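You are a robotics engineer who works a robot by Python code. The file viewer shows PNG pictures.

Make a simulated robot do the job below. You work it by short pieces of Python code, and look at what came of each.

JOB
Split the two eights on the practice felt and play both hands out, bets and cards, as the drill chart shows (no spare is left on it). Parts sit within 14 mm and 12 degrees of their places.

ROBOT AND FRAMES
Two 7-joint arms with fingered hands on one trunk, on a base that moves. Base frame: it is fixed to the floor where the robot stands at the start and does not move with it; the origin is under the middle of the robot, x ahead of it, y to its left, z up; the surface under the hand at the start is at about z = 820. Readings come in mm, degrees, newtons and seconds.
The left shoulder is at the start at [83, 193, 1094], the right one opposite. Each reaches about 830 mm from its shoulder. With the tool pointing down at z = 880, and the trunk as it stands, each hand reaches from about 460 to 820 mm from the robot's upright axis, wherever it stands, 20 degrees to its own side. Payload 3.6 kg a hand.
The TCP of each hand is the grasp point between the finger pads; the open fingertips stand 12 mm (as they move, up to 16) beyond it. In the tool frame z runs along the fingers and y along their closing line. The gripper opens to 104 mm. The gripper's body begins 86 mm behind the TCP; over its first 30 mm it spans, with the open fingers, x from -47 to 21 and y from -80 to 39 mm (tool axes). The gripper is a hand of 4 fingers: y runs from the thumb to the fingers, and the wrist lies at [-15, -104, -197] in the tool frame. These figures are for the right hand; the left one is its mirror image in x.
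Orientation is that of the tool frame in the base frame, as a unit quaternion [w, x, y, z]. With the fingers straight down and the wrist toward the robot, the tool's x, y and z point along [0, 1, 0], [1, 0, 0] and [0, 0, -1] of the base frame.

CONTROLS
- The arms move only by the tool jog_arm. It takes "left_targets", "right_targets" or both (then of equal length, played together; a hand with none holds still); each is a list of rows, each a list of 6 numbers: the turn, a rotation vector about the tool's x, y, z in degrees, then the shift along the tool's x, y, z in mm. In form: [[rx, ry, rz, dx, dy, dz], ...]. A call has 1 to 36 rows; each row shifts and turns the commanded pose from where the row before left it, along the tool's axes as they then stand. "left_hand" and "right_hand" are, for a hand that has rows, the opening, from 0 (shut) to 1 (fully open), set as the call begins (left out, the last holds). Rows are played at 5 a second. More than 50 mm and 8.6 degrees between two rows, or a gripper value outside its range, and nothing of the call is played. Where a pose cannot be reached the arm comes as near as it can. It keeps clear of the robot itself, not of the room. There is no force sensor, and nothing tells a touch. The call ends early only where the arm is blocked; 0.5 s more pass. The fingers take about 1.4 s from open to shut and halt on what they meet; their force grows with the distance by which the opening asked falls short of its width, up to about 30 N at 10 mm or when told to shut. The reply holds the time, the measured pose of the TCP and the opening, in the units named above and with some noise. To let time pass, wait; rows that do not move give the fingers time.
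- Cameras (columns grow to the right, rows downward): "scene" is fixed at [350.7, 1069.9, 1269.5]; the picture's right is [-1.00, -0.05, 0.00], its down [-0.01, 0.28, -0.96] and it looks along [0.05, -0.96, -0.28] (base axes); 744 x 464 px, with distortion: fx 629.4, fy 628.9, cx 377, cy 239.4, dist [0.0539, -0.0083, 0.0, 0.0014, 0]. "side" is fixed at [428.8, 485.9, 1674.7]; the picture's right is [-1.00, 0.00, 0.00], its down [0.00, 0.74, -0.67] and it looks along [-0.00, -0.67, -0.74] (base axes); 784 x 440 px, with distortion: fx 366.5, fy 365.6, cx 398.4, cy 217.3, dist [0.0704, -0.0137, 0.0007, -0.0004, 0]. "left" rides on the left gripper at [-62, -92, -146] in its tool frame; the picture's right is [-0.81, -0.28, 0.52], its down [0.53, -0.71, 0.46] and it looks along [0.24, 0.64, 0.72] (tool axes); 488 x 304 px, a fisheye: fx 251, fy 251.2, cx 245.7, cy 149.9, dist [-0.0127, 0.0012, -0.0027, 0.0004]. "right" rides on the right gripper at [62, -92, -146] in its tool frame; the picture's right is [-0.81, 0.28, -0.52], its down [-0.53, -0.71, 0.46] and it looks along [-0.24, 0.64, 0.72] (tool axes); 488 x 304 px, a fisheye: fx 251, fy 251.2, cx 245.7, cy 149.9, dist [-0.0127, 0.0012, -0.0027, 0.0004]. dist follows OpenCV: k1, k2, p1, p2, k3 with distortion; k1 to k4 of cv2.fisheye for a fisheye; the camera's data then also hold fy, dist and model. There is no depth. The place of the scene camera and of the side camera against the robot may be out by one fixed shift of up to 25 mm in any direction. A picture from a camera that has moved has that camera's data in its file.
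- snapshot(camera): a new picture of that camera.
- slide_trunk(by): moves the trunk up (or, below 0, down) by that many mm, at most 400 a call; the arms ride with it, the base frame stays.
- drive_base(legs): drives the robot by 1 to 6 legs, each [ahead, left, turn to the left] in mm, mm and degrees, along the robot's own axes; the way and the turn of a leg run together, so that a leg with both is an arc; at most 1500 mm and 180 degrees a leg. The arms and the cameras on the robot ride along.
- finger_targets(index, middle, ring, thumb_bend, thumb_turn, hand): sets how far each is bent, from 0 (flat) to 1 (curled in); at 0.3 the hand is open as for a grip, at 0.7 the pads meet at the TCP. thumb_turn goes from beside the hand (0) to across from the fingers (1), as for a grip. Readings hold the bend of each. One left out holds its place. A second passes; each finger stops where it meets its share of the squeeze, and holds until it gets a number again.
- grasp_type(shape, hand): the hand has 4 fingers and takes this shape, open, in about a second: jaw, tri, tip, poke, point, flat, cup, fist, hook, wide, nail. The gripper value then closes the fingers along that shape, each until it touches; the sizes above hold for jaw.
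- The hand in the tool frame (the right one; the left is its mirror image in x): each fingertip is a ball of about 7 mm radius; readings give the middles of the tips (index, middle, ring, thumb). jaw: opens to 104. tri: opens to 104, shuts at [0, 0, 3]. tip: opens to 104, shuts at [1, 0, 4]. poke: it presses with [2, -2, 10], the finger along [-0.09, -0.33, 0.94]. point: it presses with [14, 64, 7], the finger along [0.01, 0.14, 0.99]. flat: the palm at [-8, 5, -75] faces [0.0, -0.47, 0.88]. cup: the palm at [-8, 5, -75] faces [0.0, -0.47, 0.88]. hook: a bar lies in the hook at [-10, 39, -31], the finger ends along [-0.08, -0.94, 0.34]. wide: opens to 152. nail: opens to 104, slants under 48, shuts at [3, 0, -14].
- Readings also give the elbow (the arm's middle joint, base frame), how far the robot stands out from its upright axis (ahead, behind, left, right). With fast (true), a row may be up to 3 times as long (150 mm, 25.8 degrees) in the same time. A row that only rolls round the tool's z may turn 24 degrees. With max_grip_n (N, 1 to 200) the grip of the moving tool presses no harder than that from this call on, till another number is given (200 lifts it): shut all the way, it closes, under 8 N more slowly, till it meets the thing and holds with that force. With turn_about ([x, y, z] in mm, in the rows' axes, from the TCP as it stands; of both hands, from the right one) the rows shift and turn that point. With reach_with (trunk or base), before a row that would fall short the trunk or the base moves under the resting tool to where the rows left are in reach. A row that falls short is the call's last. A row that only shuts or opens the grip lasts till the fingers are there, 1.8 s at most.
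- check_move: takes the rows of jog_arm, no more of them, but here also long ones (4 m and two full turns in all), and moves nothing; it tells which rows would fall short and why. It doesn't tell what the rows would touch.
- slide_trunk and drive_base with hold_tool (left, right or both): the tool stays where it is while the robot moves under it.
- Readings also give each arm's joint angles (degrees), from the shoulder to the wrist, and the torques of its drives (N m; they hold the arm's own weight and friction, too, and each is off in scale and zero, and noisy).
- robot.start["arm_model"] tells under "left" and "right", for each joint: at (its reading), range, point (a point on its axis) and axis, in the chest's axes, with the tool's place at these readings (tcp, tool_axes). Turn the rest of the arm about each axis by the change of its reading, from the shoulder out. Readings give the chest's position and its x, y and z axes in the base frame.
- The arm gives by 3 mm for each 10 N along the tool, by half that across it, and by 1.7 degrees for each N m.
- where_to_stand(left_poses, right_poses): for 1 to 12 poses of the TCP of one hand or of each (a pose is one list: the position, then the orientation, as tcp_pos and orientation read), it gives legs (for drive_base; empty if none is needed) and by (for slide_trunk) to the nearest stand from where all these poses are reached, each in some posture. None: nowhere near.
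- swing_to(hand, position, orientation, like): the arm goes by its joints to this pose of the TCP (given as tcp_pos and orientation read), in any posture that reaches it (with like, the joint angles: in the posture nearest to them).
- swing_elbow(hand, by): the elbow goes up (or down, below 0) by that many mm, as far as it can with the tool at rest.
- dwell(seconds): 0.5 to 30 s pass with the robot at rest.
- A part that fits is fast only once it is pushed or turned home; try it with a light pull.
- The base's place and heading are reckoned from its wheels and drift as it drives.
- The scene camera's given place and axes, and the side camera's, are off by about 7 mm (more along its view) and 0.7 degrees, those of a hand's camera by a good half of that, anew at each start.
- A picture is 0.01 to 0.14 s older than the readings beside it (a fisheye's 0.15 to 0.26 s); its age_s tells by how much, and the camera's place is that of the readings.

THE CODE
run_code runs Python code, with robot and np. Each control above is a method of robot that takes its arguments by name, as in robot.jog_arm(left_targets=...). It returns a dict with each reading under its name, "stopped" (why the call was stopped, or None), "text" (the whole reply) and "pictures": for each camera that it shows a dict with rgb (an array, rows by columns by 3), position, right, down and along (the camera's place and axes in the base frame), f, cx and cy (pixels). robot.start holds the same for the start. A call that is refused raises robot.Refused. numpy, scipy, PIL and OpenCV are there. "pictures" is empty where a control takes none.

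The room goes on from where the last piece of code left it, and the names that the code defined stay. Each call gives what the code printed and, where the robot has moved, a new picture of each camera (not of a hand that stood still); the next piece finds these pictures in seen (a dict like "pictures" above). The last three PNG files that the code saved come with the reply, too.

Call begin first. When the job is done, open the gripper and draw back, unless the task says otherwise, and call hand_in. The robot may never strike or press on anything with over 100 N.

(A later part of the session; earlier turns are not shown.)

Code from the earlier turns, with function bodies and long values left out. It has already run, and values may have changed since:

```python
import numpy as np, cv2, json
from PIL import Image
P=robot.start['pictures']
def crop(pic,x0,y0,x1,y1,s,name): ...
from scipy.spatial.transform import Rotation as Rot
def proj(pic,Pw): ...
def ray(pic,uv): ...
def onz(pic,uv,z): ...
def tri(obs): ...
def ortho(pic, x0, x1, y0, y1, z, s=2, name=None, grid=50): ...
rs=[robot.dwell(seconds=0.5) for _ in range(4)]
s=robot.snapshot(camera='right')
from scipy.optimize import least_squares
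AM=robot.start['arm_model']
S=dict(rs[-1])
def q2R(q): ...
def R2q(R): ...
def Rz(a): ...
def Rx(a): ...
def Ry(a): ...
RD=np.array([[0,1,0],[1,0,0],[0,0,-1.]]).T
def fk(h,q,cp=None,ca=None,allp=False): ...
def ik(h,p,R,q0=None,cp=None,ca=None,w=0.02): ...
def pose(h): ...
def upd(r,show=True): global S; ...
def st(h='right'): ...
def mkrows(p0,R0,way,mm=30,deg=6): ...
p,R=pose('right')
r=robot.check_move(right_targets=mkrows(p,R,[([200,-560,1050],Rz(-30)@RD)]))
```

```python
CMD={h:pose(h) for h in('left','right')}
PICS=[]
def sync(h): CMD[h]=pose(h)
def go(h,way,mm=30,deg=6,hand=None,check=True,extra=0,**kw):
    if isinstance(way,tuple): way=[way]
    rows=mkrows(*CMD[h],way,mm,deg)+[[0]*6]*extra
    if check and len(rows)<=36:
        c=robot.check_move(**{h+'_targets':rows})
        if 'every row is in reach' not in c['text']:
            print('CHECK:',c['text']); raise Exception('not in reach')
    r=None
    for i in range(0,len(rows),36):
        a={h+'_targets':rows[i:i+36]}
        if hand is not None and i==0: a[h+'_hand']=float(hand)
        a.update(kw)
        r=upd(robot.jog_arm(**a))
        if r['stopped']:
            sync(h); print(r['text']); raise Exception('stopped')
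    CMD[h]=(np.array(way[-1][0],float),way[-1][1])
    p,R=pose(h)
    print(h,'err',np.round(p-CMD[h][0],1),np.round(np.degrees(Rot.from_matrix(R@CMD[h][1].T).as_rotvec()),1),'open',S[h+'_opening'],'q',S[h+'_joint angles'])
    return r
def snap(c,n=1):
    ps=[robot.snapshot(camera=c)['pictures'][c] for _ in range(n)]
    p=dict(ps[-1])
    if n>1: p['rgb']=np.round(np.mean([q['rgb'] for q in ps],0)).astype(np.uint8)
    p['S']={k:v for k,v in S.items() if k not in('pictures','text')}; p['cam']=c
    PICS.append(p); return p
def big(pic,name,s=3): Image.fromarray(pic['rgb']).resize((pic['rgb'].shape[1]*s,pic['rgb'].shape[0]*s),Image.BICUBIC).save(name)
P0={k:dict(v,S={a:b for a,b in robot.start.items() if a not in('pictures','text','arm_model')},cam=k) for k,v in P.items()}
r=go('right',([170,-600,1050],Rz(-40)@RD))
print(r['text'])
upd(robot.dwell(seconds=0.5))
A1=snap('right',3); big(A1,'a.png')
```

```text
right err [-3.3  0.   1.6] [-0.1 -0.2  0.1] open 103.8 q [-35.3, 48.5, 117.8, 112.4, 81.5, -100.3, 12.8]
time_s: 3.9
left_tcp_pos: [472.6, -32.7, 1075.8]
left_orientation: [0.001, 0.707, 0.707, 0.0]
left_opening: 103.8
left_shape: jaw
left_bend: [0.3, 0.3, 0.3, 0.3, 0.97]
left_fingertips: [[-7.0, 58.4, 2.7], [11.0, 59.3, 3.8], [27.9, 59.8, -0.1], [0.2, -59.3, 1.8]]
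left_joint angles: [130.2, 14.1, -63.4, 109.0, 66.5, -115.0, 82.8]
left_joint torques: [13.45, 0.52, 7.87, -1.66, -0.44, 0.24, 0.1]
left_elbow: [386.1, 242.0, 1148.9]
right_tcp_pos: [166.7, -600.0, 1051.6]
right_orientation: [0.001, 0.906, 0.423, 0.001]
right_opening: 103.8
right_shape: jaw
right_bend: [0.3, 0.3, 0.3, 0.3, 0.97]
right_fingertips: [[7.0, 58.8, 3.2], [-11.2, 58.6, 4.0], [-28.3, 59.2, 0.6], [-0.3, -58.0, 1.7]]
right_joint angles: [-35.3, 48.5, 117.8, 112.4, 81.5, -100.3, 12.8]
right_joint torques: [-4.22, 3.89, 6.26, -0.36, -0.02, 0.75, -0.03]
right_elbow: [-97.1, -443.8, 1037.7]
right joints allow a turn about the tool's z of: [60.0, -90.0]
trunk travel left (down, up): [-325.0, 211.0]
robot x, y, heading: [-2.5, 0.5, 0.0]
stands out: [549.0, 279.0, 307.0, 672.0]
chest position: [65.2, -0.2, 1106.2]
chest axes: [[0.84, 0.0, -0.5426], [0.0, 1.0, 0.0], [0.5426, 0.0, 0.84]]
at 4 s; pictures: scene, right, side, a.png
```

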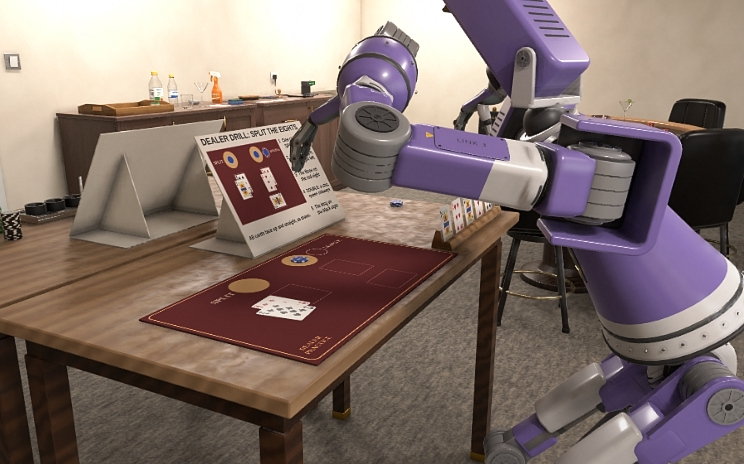

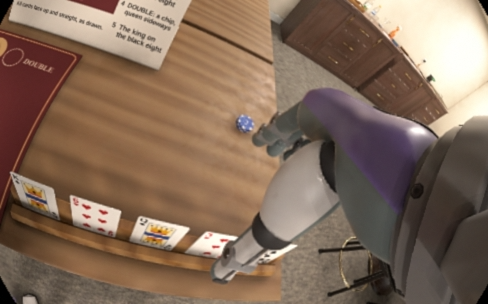

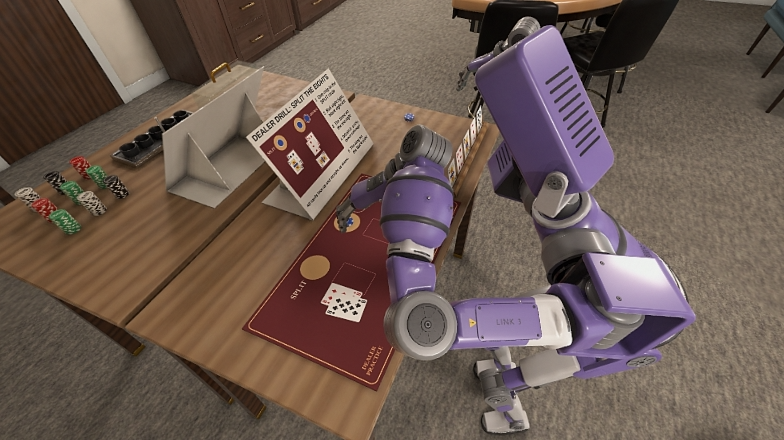

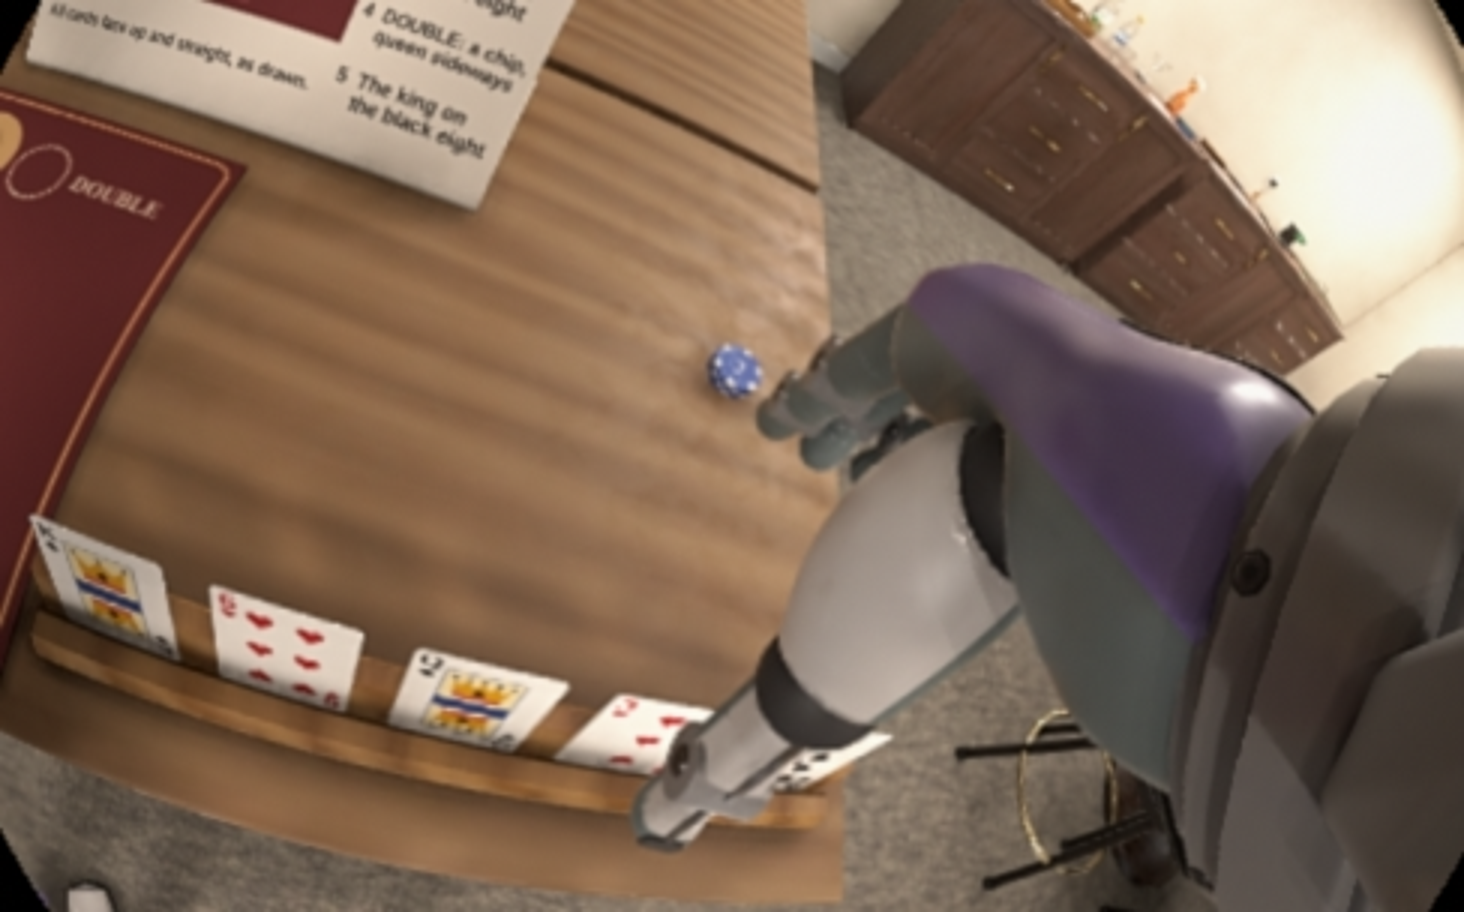

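```python
r=go('left',([520,230,1030],Rz(0)@RD))
upd(robot.dwell(seconds=0.5)); L1=snap('left',3)
r=go('right',([400,-560,1020],Rz(-45)@Ry(-22)@RD))
upd(robot.dwell(seconds=0.5))
A2=snap('right',5); big(A2,'a.png')
```

```text
left err [ 0.   2.2 -1.2] [-0.1 -0.1  0. ] open 103.8 q [128.8, 62.9, -71.0, 117.0, 73.7, -88.1, 52.0]
right err [1.9 0.5 2.1] [0.  0.  0.1] open 103.8 q [-39.1, 69.2, 94.3, 125.4, 47.3, -77.5, 56.7]
at 10 s; pictures: scene, right, left, side, a.png
```

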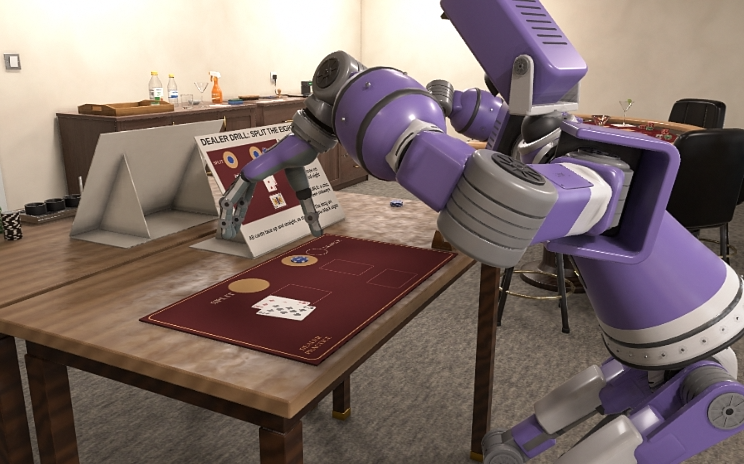

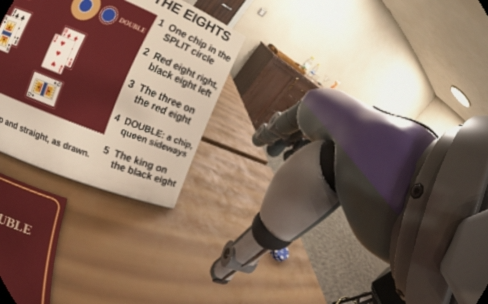

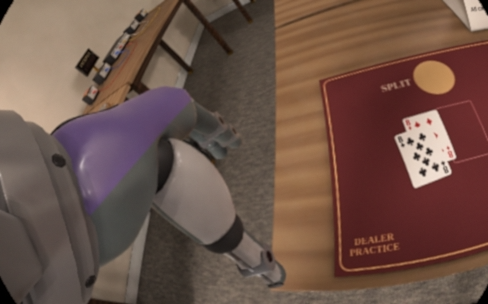

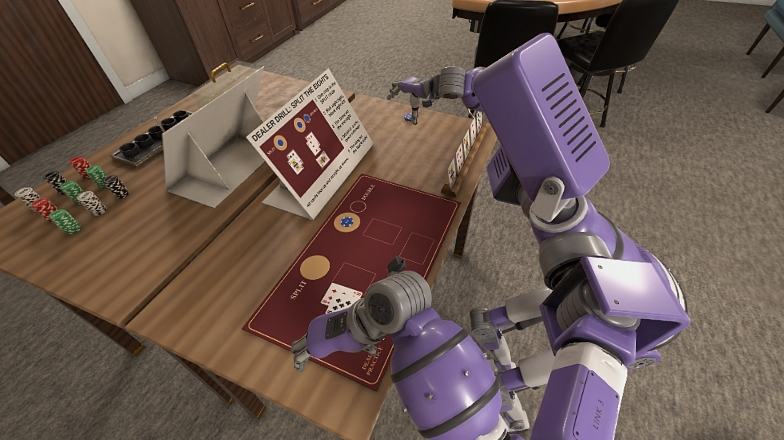

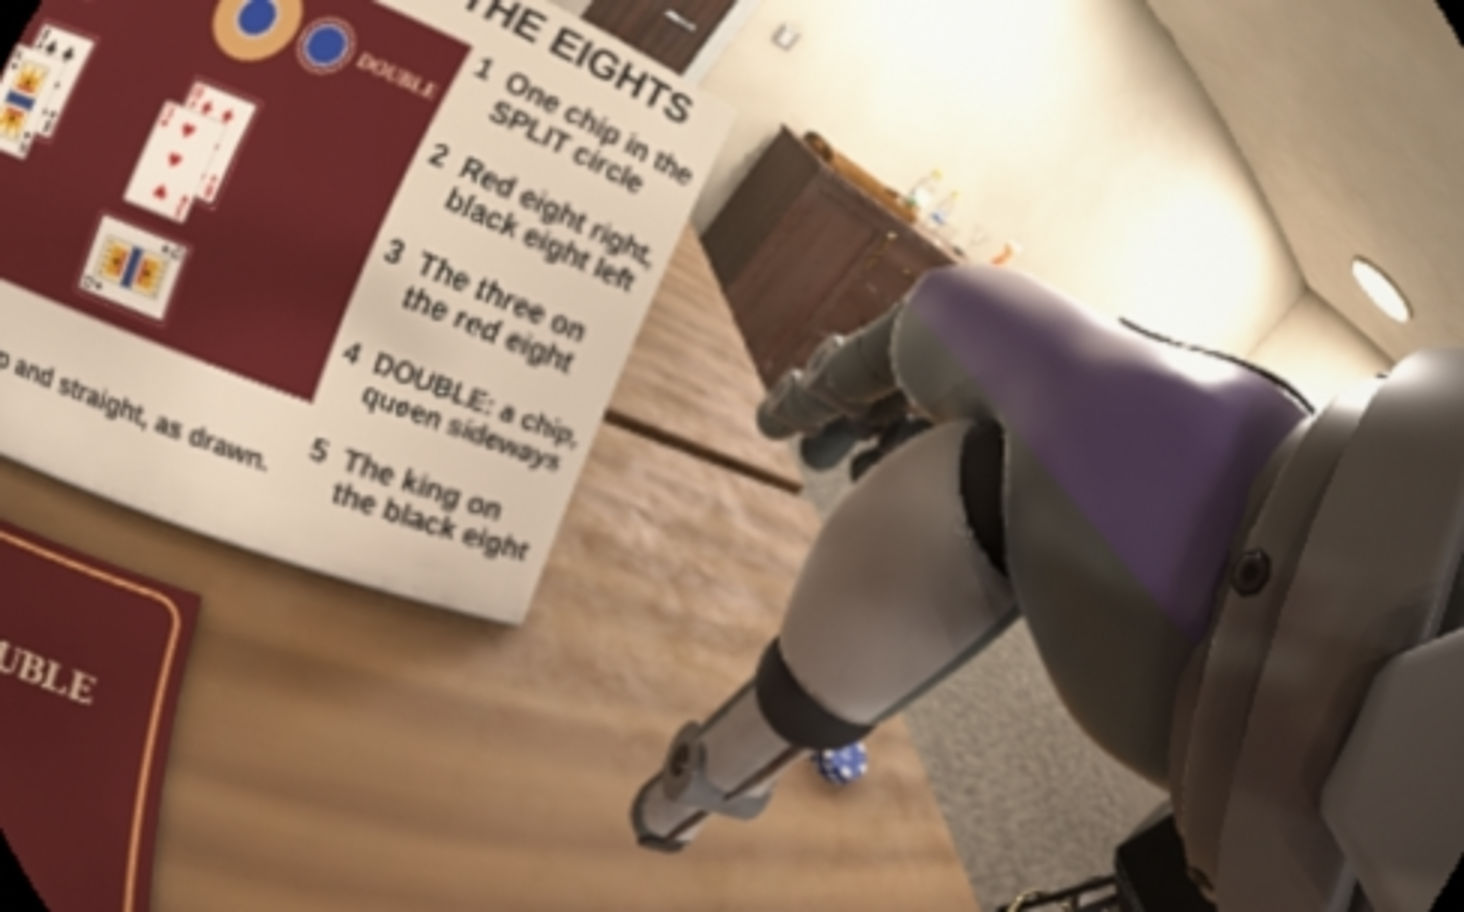

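```python
r=go('right',([560,-390,990],Rz(-38)@Ry(-22)@RD))
upd(robot.dwell(seconds=0.5))
A3=snap('right',5); big(A3,'a.png')
```

```text
right err [-0.4 -1.2 -0.6] [-0.2  0.1 -0.1] open 103.8 q [-42.1, 106.3, 82.0, 120.0, 37.8, -86.7, 84.0]
at 12 s; pictures: scene, right, side, a.png
```

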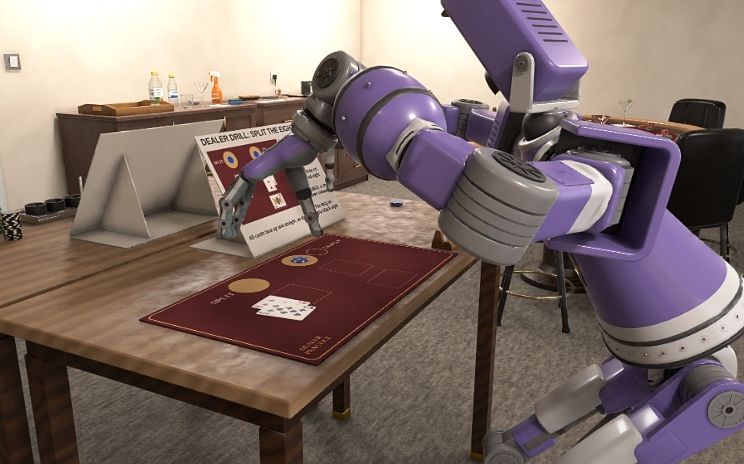

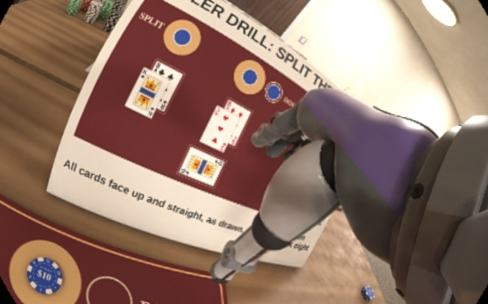

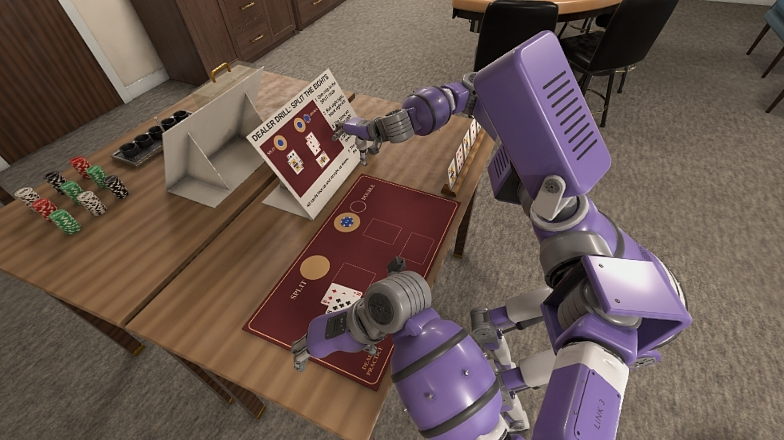

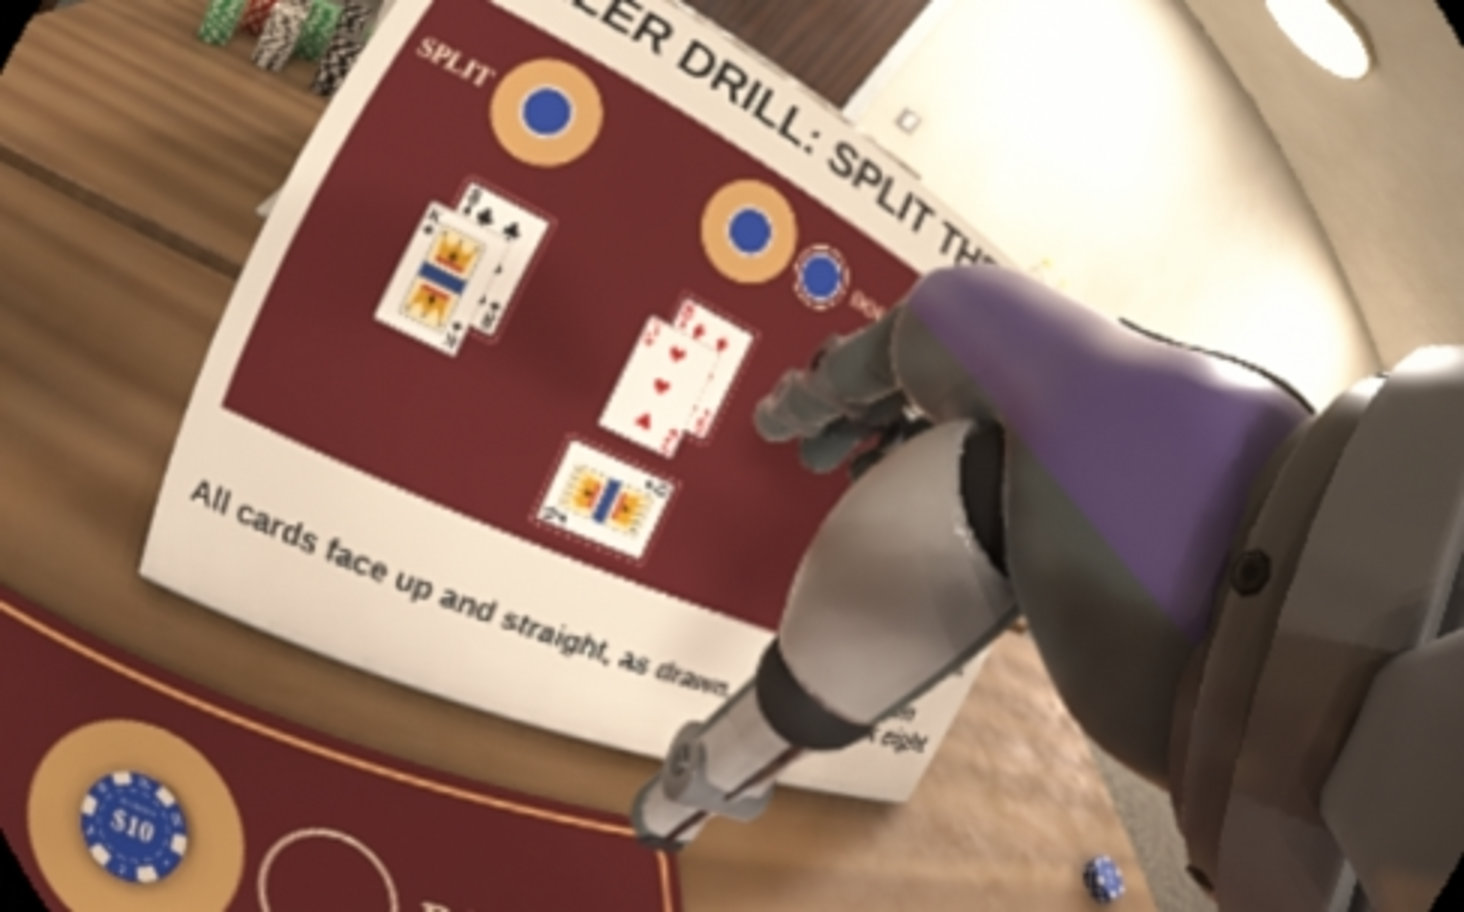

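```python
CAL=[]
def view(h,p,R,n=3):
    go(h,(p,R)); upd(robot.dwell(seconds=0.6)); pic=snap(h,n); return pic
for p,R in [([520,-380,960],Rz(-10)@RD),([500,-300,900],Rz(-25)@RD),([430,-300,900],Rz(15)@RD),([540,-200,900],Rz(10)@RD),([560,-230,900],Rz(-20)@Ry(-15)@RD),([470,-280,980],Rz(10)@Ry(-10)@RD)]:
    try: CAL.append(view('right',p,R))
    except Exception as e: print(e)
im=np.vstack([np.hstack([c['rgb'] for c in CAL[i:i+3]]) for i in (0,3)]) if len(CAL)==6 else np.hstack([c['rgb'] for c in CAL])
Image.fromarray(im).save('a.png')
```

```text
right err [ 1.3 -1.9  2.1] [ 0.2 -0.   0. ] open 103.8 q [-37.9, 98.7, 82.3, 111.3, 72.5, -70.9, 42.5]
right err [ 1.4  0.  -0.6] [ 0.1 -0.4 -0. ] open 103.8 q [-42.6, 107.3, 76.7, 126.3, 56.4, -80.7, 82.1]
right err [-0.6 -1.4  1.5] [-0.  -0.3  0.3] open 103.8 q [-38.4, 86.3, 73.5, 133.6, 73.1, -58.8, 29.4]
right err [2.2 0.8 1.1] [-0.2 -0.   0.2] open 103.8 q [-43.8, 118.7, 75.7, 117.7, 64.6, -60.2, 54.5]
right err [ 1.3 -0.3  2.2] [ 0.  -0.  -0.1] open 103.8 q [-48.0, 122.3, 74.8, 124.9, 36.8, -81.9, 95.2]
right err [2.8 1.4 1.5] [-0.1 -0.5  0. ] open 103.8 q [-31.4, 92.4, 79.3, 133.2, 71.1, -62.0, 41.2]
at 25 s; pictures: scene, right, side, a.png
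```

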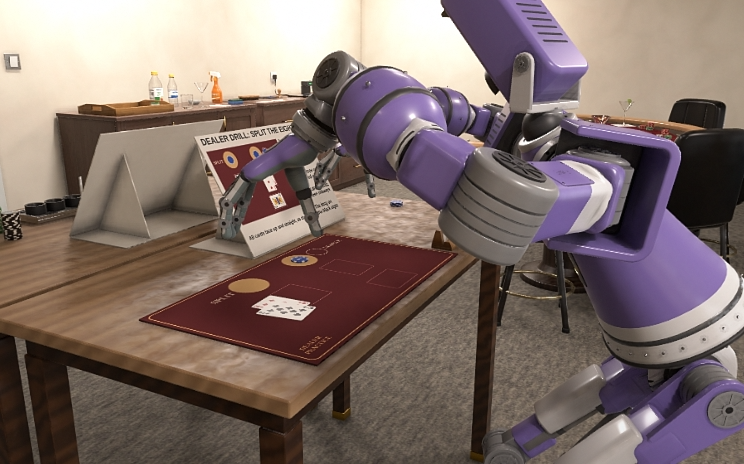

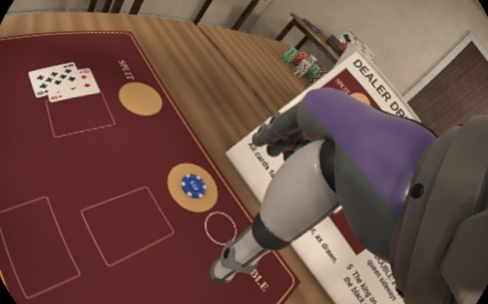

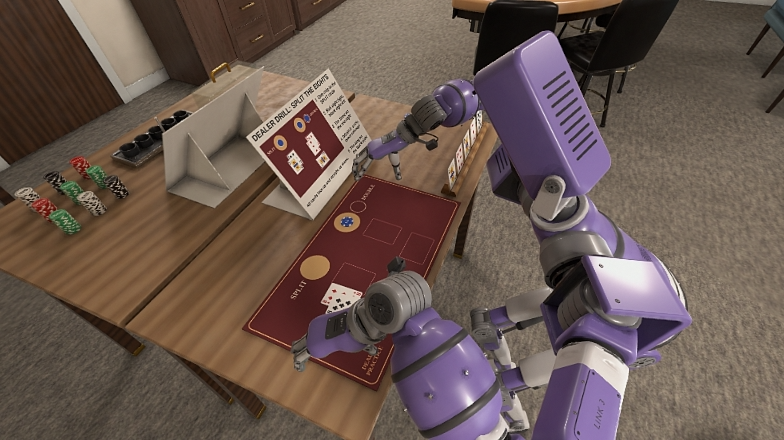

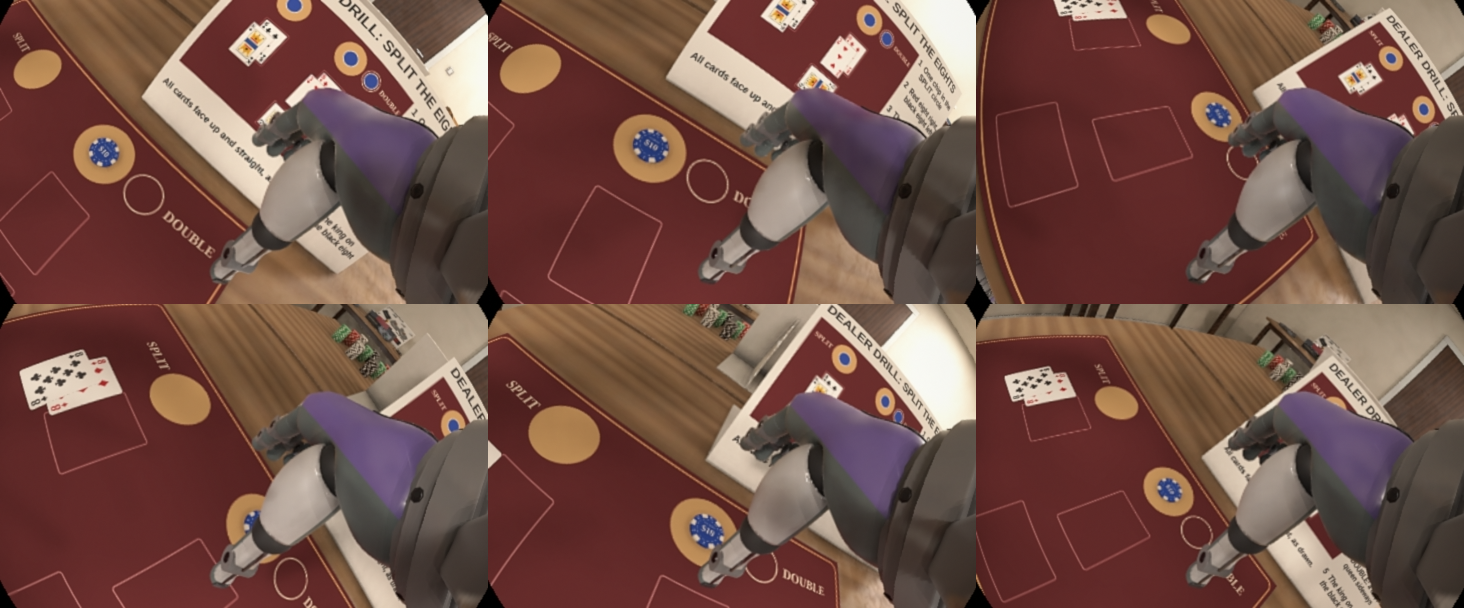

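```python
# felt frame: origin at bet circle, u forward, v left
FT=dict(o=np.array([582.,-250.,820.]),R=Rz(-23.3))
def f2w(uvz,F=None):
    F=F or FT; uvz=np.asarray(uvz,float)
    if uvz.shape[-1]==2: uvz=np.concatenate([uvz,np.zeros(uvz.shape[:-1]+(1,))],-1)
    return uvz@F['R'].T+F['o']
def w2f(p,F=None):
    F=F or FT; return (np.asarray(p,float)-F['o'])@F['R']
def fortho(pic,u0,u1,v0,v1,z=0,s=2,name=None,grid=50,F=None):
    us=u1-(np.arange(int((u1-u0)*s))+.5)/s; vs=v1-(np.arange(int((v1-v0)*s))+.5)/s
    V,U=np.meshgrid(vs,us)
    uv=proj(pic,f2w(np.stack([U,V,np.full_like(U,z)],-1),F)).astype(np.float32)
    im=cv2.remap(pic['rgb'],uv[...,0],uv[...,1],cv2.INTER_CUBIC).copy()
    if grid:
        for x in np.arange(np.ceil(u0/grid)*grid,u1,grid):
            r=int((u1-x)*s)
            cv2.putText(im,str(int(x)),(2,r+4),0,0.4,(0,255,255),1)
            for y in np.arange(np.ceil(v0/grid)*grid,v1,grid):
                c=int((v1-y)*s); cv2.drawMarker(im,(c,r),(0,255,255),cv2.MARKER_CROSS,7,1)
        for y in np.arange(np.ceil(v0/grid)*grid,v1,grid):
            cv2.putText(im,str(int(y)),(int((v1-y)*s)-12,12),0,0.4,(0,255,255),1)
    if name: Image.fromarray(im).save(name)
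    return im
fortho(CAL[5],-320,100,-260,420,0,2,'a.png')
fortho(P0['right'],-320,100,-260,420,0,2,'b.png');
```

```text
at 25 s; pictures: a.png, b.png
```

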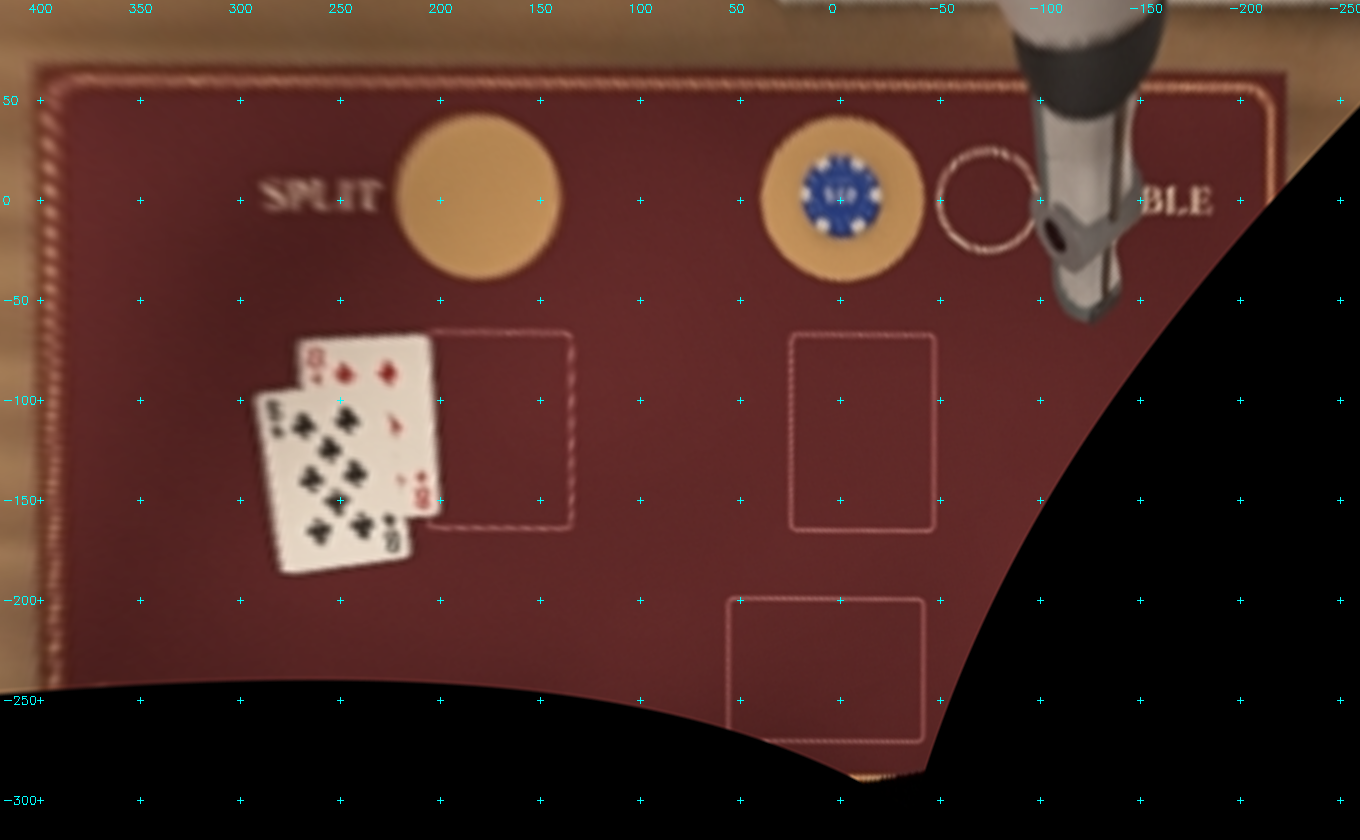

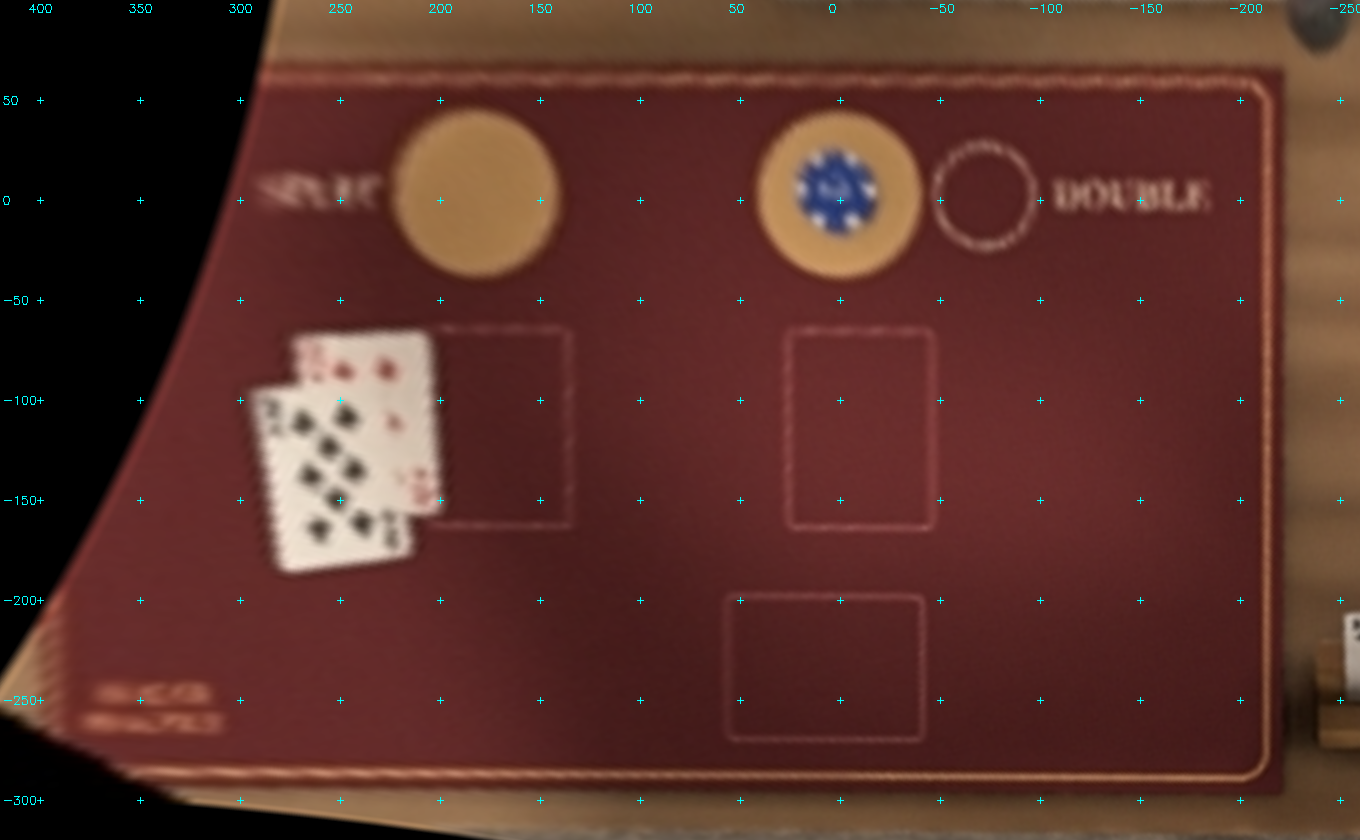

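```python
CAL.append(view('right',[380,-380,930],Rz(10)@RD))
CAL.append(view('right',[330,-520,980],Rz(0)@RD))
CALL=[]
for p,R in [([560,130,930],Rz(-10)@RD),([560,60,900],Rz(-40)@RD),([520,0,940],Rz(-60)@RD),([600,-20,900],Rz(-25)@Ry(-10)@RD),([500,60,980],Rz(-30)@Ry(-15)@RD),([560,200,960],Rz(-45)@RD)]:
    try: CALL.append(view('left',p,R))
    except Exception as e: print(e)
def sheet(L,name,n=3):
    L=[c['rgb'] if isinstance(c,dict) else c for c in L]
    while len(L)%n: L.append(np.zeros_like(L[0]))
    Image.fromarray(np.vstack([np.hstack(L[i:i+n]) for i in range(0,len(L),n)])).save(name)
sheet(CALL+CAL[-2:],'a.png')
```

```text
right err [ 1.1  0.6 -0.2] [ 0.3 -0.4  0.3] open 103.8 q [-31.2, 69.9, 77.8, 131.9, 83.5, -68.4, 13.3]
right err [-1.1 -1.4 -1.5] [ 0.2 -0.2  0. ] open 103.8 q [-29.1, 62.3, 92.2, 112.6, 91.9, -82.4, -5.0]
left err [-0.4  1.2  1.5] [0. 0. 0.] open 103.8 q [122.9, 48.9, -81.3, 113.2, 62.7, -76.2, 56.1]
left err [-2.1 -0.3 -0.1] [ 0.2  0.1 -0.1] open 103.8 q [117.7, 42.0, -81.9, 105.4, 71.9, -61.8, 26.0]
left err [ 1.1 -0.8 -1.2] [-0.1 -0.3 -0.1] open 103.8 q [120.8, 36.1, -79.1, 105.3, 84.5, -63.1, 10.1]
left err [0.2 3.  2.4] [0.2 0.3 0.3] open 103.8 q [114.8, 29.0, -82.7, 102.1, 47.1, -64.4, 54.8]
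left err [-1.2 -0.1  0.7] [ 0.2 -0.1  0. ] open 103.8 q [120.8, 52.3, -76.9, 131.5, 55.7, -66.3, 55.0]
left err [-2.1  0.7 -0.1] [0.1 0.1 0. ] open 103.8 q [124.4, 60.0, -78.6, 100.7, 95.4, -65.1, -4.2]
at 42 s; pictures: scene, right, left, side, a.png
```

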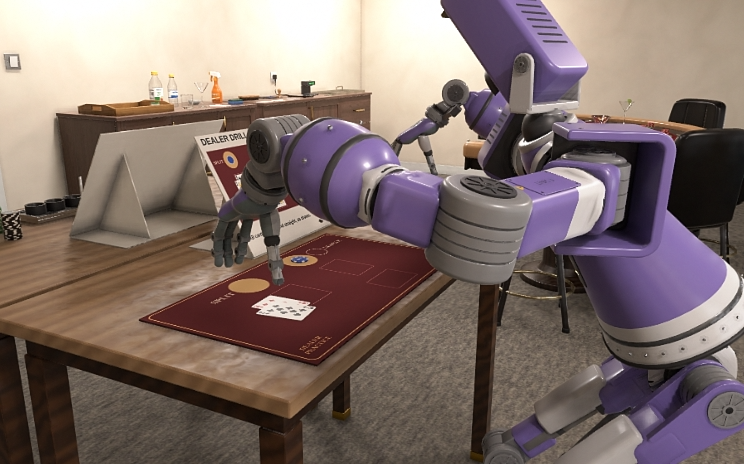

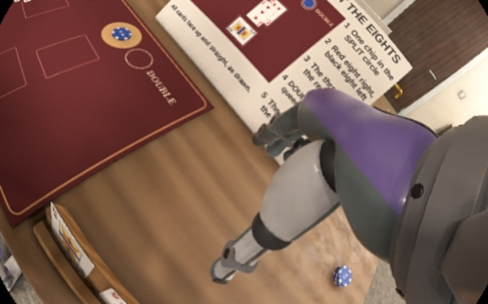

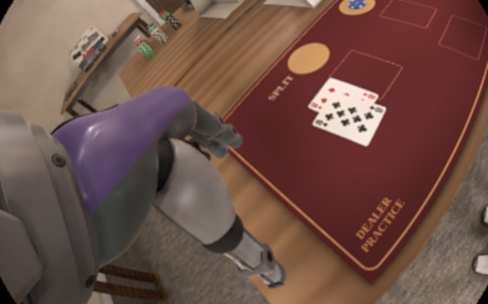

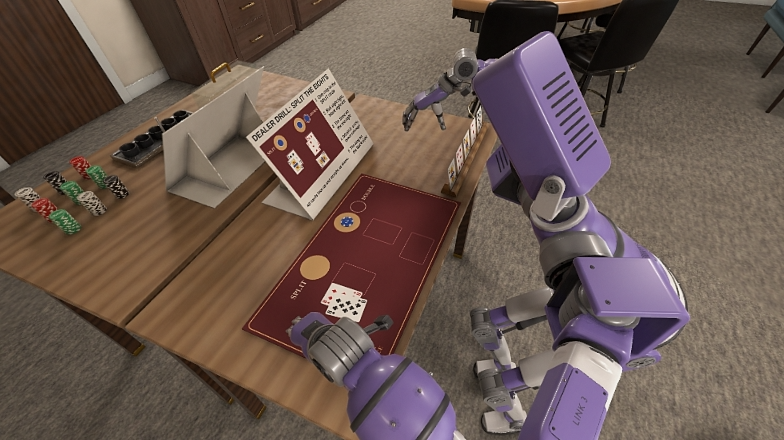

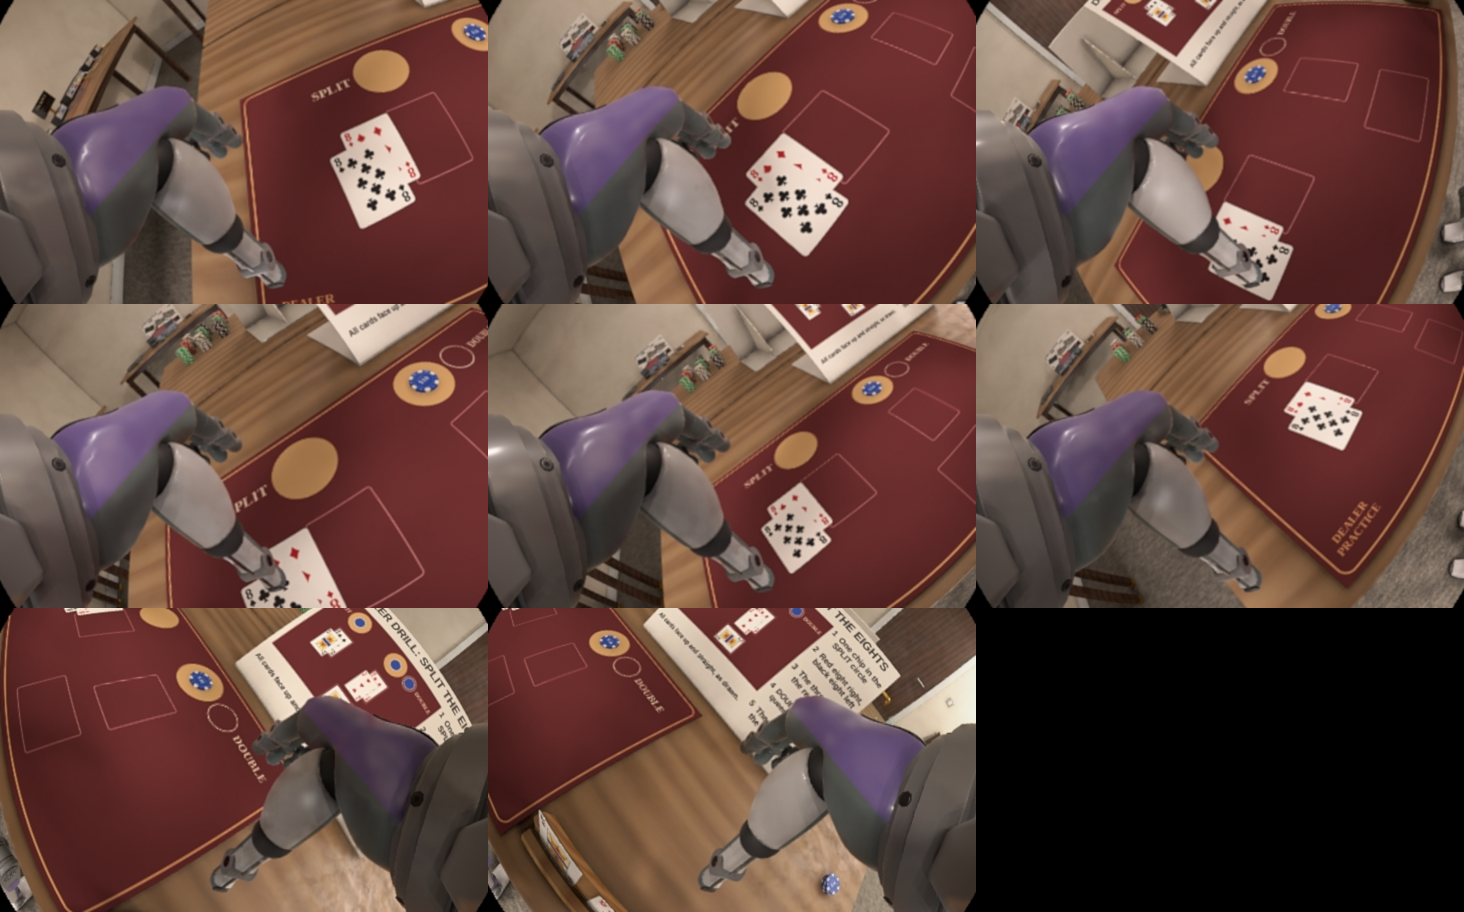

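```python
from scipy.ndimage import map_coordinates, gaussian_filter1d
CC={'left':np.zeros(6),'right':np.zeros(6),'scene':np.zeros(6),'side':np.zeros(6)}
def cor(pic,c=None):
    if pic.get('cor'): pic=pic['raw']
    c=CC[pic['cam']] if c is None else c
    A=np.array([pic['right'],pic['down'],pic['along']],float).T
    U,_,Vt=np.linalg.svd(A);A=U@Vt
    B=A@Rot.from_rotvec(np.radians(c[3:6])).as_matrix()
    q=dict(pic);q['position']=np.asarray(pic['position'])+A@c[:3];q['right'],q['down'],q['along']=B.T;q['cor']=True;q['raw']=pic
    return q
M=dict(rc=40.,sv=180.,dv=-73.,dr=25.,bu=-115.,bv=-11.,bl=48.5,bw=35.7,qu=-234.,qv=7.,far=57.,near=-288.,rt=-213.,lf=393.)
def feats(M):
    F=[('c','step',(0,0,M['rc'])),('c','step',(0,M['sv'],M['rc'])),('c','ridge',(0,M['dv'],M['dr']))]
    for cu,cv,a,b in[(M['bu'],M['bv'],M['bl'],M['bw']),(M['bu'],M['bv']+M['sv'],M['bl'],M['bw']),(M['qu'],M['qv'],M['bw'],M['bl'])]:
        F+=[('u','ridge',(cu+a,cv-b+7,cv+b-7)),('u','ridge',(cu-a,cv-b+7,cv+b-7)),('v','ridge',(cv+b,cu-a+7,cu+a-7)),('v','ridge',(cv-b,cu-a+7,cu+a-7))]
    F+=[('u','ridge',(M['far'],-190,370)),('u','ridge',(M['near'],-190,370)),('v','ridge',(M['rt'],-265,35)),('v','ridge',(M['lf'],-265,35))]
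    return F
def fsamp(f):
    k,_,a=f
    if k=='c':
        t=np.linspace(0,2*np.pi,int(a[2]*1.2),endpoint=False);n=np.c_[np.cos(t),np.sin(t)];return np.array(a[:2])+a[2]*n,n
    L=a[2]-a[1];t=np.linspace(a[1],a[2],int(L/5) if L<150 else int(L/12))
    if k=='u': return np.c_[np.full_like(t,a[0]),t],np.tile([1.,0],(len(t),1))
    return np.c_[t,np.full_like(t,a[0])],np.tile([0,1.],(len(t),1))
def fdist(f,p):
    k,_,a=f
    if k=='c': return np.hypot(p[:,0]-a[0],p[:,1]-a[1])-a[2]
    return p[:,0 if k=='u' else 1]-a[0]
def isfelt(c): return (c[...,0]>1.55*c[...,1])&(c[...,0]<170)&(np.abs(c[...,1]-c[...,2])<0.3*c[...,1]+4)
def extract(pic,F=None,srch=5,M_=None):
    out=[];im=pic['rgb'].astype(float);H,W=im.shape[:2]
    t=np.arange(-srch-4,srch+4.01,0.25)
    for i,f in enumerate(feats(M_ or M)):
        p,n=fsamp(f);uv=proj(pic,f2w(p[:,None]+t[None,:,None]*n[:,None],F))
        for j in range(len(p)):
            u=uv[j]
            if u.min()<3 or u[:,0].max()>W-4 or u[:,1].max()>H-4: continue
            c=np.stack([map_coordinates(im[...,k],[u[:,1],u[:,0]],order=1) for k in range(3)],-1)
            g=gaussian_filter1d(c[:,1],2)
            sc=np.linalg.norm(u[-1]-u[0])/(t[-1]-t[0])
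            # pixels per mm across the line
            tg=proj(pic,f2w(p[j]+np.array([-n[j,1],n[j,0]]),F))-proj(pic,f2w(p[j],F));tg/=np.linalg.norm(tg)
            dd=(u[-1]-u[0])/(t[-1]-t[0]);sc=abs(dd[0]*tg[1]-dd[1]*tg[0])
            if sc<0.3: continue
            if f[1]=='ridge':
                k=16+np.argmax(g[16:-16]);a,b=k-15,k+15
                if not(isfelt(c[a]) and isfelt(c[b])): continue
                base=max(g[a],g[b])
                if g[k]-base<10: continue
                w=np.clip(g[a:b+1]-(base+0.3*(g[k]-base)),0,None);tt=(w*t[a:b+1]).sum()/w.sum()
            else:
                d=-np.gradient(g);k=16+np.argmax(d[16:-16]);a,b=k-15,k+15
                if not isfelt(c[b]) or g[a]-g[b]<40 or not(c[a,0]>1.15*c[a,1] and c[a,1]>1.25*c[a,2]): continue
                w=np.clip(d[a:b+1]-0.2*d[k],0,None);tt=(w*t[a:b+1]).sum()/w.sum()
            out.append((i,*proj(pic,f2w(p[j]+tt*n[j],F)),sc))
    return np.array(out).reshape(-1,4)
def resid(pic,E,F,M_):
    if len(E)==0: return np.zeros(0)
    d=ray(pic,E[:,1:3])@F['R'];o=w2f(pic['position'],F);p=o+d*(-o[2]/d[:,2])[:,None]
    r=np.zeros(len(E))
    for i,f in enumerate(feats(M_)):
        m=E[:,0]==i
        if m.any(): r[m]=fdist(f,p[m])
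    return r*E[:,3]
ALL=CAL+CALL+[P0['left'],P0['right'],L1,A1,A3]
keys=list(M)
def unpack(x):
    F=dict(o=x[:3].copy(),R=Rz(x[3])@Rx(x[4])@Ry(x[5]));return F,{'right':x[6:12],'left':x[12:18]},dict(zip(keys,x[18:]))
x=np.r_[FT['o'],-23.3,0,0,np.zeros(12),[M[k] for k in keys]]
for srch in(9,5,3):
    F,cc,M_=unpack(x);Es=[extract(cor(p,cc[p['cam']]),F,srch,M_) for p in ALL]
    def fun(x):
        F,cc,M_=unpack(x)
        return np.concatenate([resid(cor(p,cc[p['cam']]),E,F,M_) for p,E in zip(ALL,Es)]+[x[6:9]/3,x[9:12]/.4,x[12:15]/3,x[15:18]/.4,x[4:6]/.1])
    r=least_squares(fun,x,loss='soft_l1',f_scale=0.5);x=r.x
    print([len(E) for E in Es],np.median(abs(r.fun)))
F,cc,M_=unpack(x);print(np.round(x[:6],2),np.round(cc['right'],2),np.round(cc['left'],2),{k:round(v,1) for k,v in M_.items()})
print([round(float(np.sqrt(np.mean(np.clip(resid(cor(p,cc[p['cam']]),E,F,M_),-2,2)**2))),2) for p,E in zip(ALL,Es)])
```

```text
[215, 214, 279, 205, 170, 292, 293, 192, 158, 198, 267, 212, 224, 180, 298, 280, 122, 46, 61] 0.25858321905197346
[225, 223, 282, 217, 177, 297, 299, 199, 169, 212, 293, 221, 242, 200, 323, 287, 142, 57, 65] 0.25892722521957406
[225, 225, 286, 220, 178, 298, 303, 201, 170, 215, 291, 220, 244, 203, 324, 292, 142, 60, 67] 0.2612857284953555
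[ 5.7398e+02 -2.4973e+02  8.2237e+02 -2.3700e+01 -3.0000e-02 -1.0000e-02] [-1.63 -0.47 -3.69 -0.38 -0.33  0.01] [0.31 0.97 2.56 0.34 0.25 0.  ] {'rc': np.float64(40.3), 'sv': np.float64(180.0), 'dv': np.float64(-72.0), 'dr': np.float64(24.3), 'bu': np.float64(-115.1), 'bv': np.float64(-10.1), 'bl': np.float64(48.3), 'bw': np.float64(35.5), 'qu': np.float64(-232.8), 'qv': np.float64(7.6), 'far': np.float64(56.2), 'near': np.float64(-286.4), 'rt': np.float64(-212.3), 'lf': np.float64(391.2)}
[0.18, 0.45, 0.35, 0.91, 0.24, 0.35, 0.77, 0.53, 0.37, 0.46, 0.4, 0.25, 0.25, 0.21, 0.22, 0.39, 0.3, 0.52, 0.6]
at 42 s; pictures: none, as the robot has not moved
```

```python
FT,cc,M=unpack(x);CC.update(cc);FT0=dict(FT)
pc=cor(A3)
def px3(a): return (np.array(a,float)+.5)/3-.5
obs=px3([(546,112),(749,231),(821,277),(606,499)]);mod=np.array([(0,180),(0,0),(0,-72),(-232.8,7.6)])
def mkF(y): return dict(o=y[:3],R=Rot.from_rotvec(y[3:6]).as_matrix())
y0=np.r_[pc['position']+ray(pc,obs[1])[0]*600,Rot.from_matrix(Rz(-23.7)@Ry(-60)).as_rotvec()]
r=least_squares(lambda y:(proj(pc,f2w(mod,mkF(y)))-obs).ravel(),y0);print(r.fun.round(2))
FC=mkF(r.x);print(FC['R'].round(3))
im=fortho(pc,-300,70,-130,300,0,3,None,grid=0,F=FC)
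def drawrect(im,u1,v1,s,cu,cv,a,b,ang=0,col=(0,255,0)):
    c=np.array([(a,b),(a,-b),(-a,-b),(-a,b)])@Rz(ang)[:2,:2].T+[cu,cv]
    cv2.polylines(im,[np.round(np.c_[((v1-c[:,1])*s-.5)*16,((u1-c[:,0])*s-.5)*16]).astype(np.int32)],True,col,1,cv2.LINE_AA,4)
for cu,cv,a,b in[(-115,-10,44.5,31.7),(-115,170,44.5,31.7),(-233,7.6,31.7,44.5),(-140,8,44.5,31.7),(-140,188,44.5,31.7)]: drawrect(im,70,300,3,cu,cv,a,b)
Image.fromarray(im).save('a.png')
```

```text
[ 0.11  0.09  0.05 -0.04 -0.05 -0.16 -0.11  0.11]
[[ 0.462  0.426 -0.778]
 [-0.207  0.905  0.373]
 [ 0.862 -0.011  0.507]]
at 42 s; pictures: a.png
```

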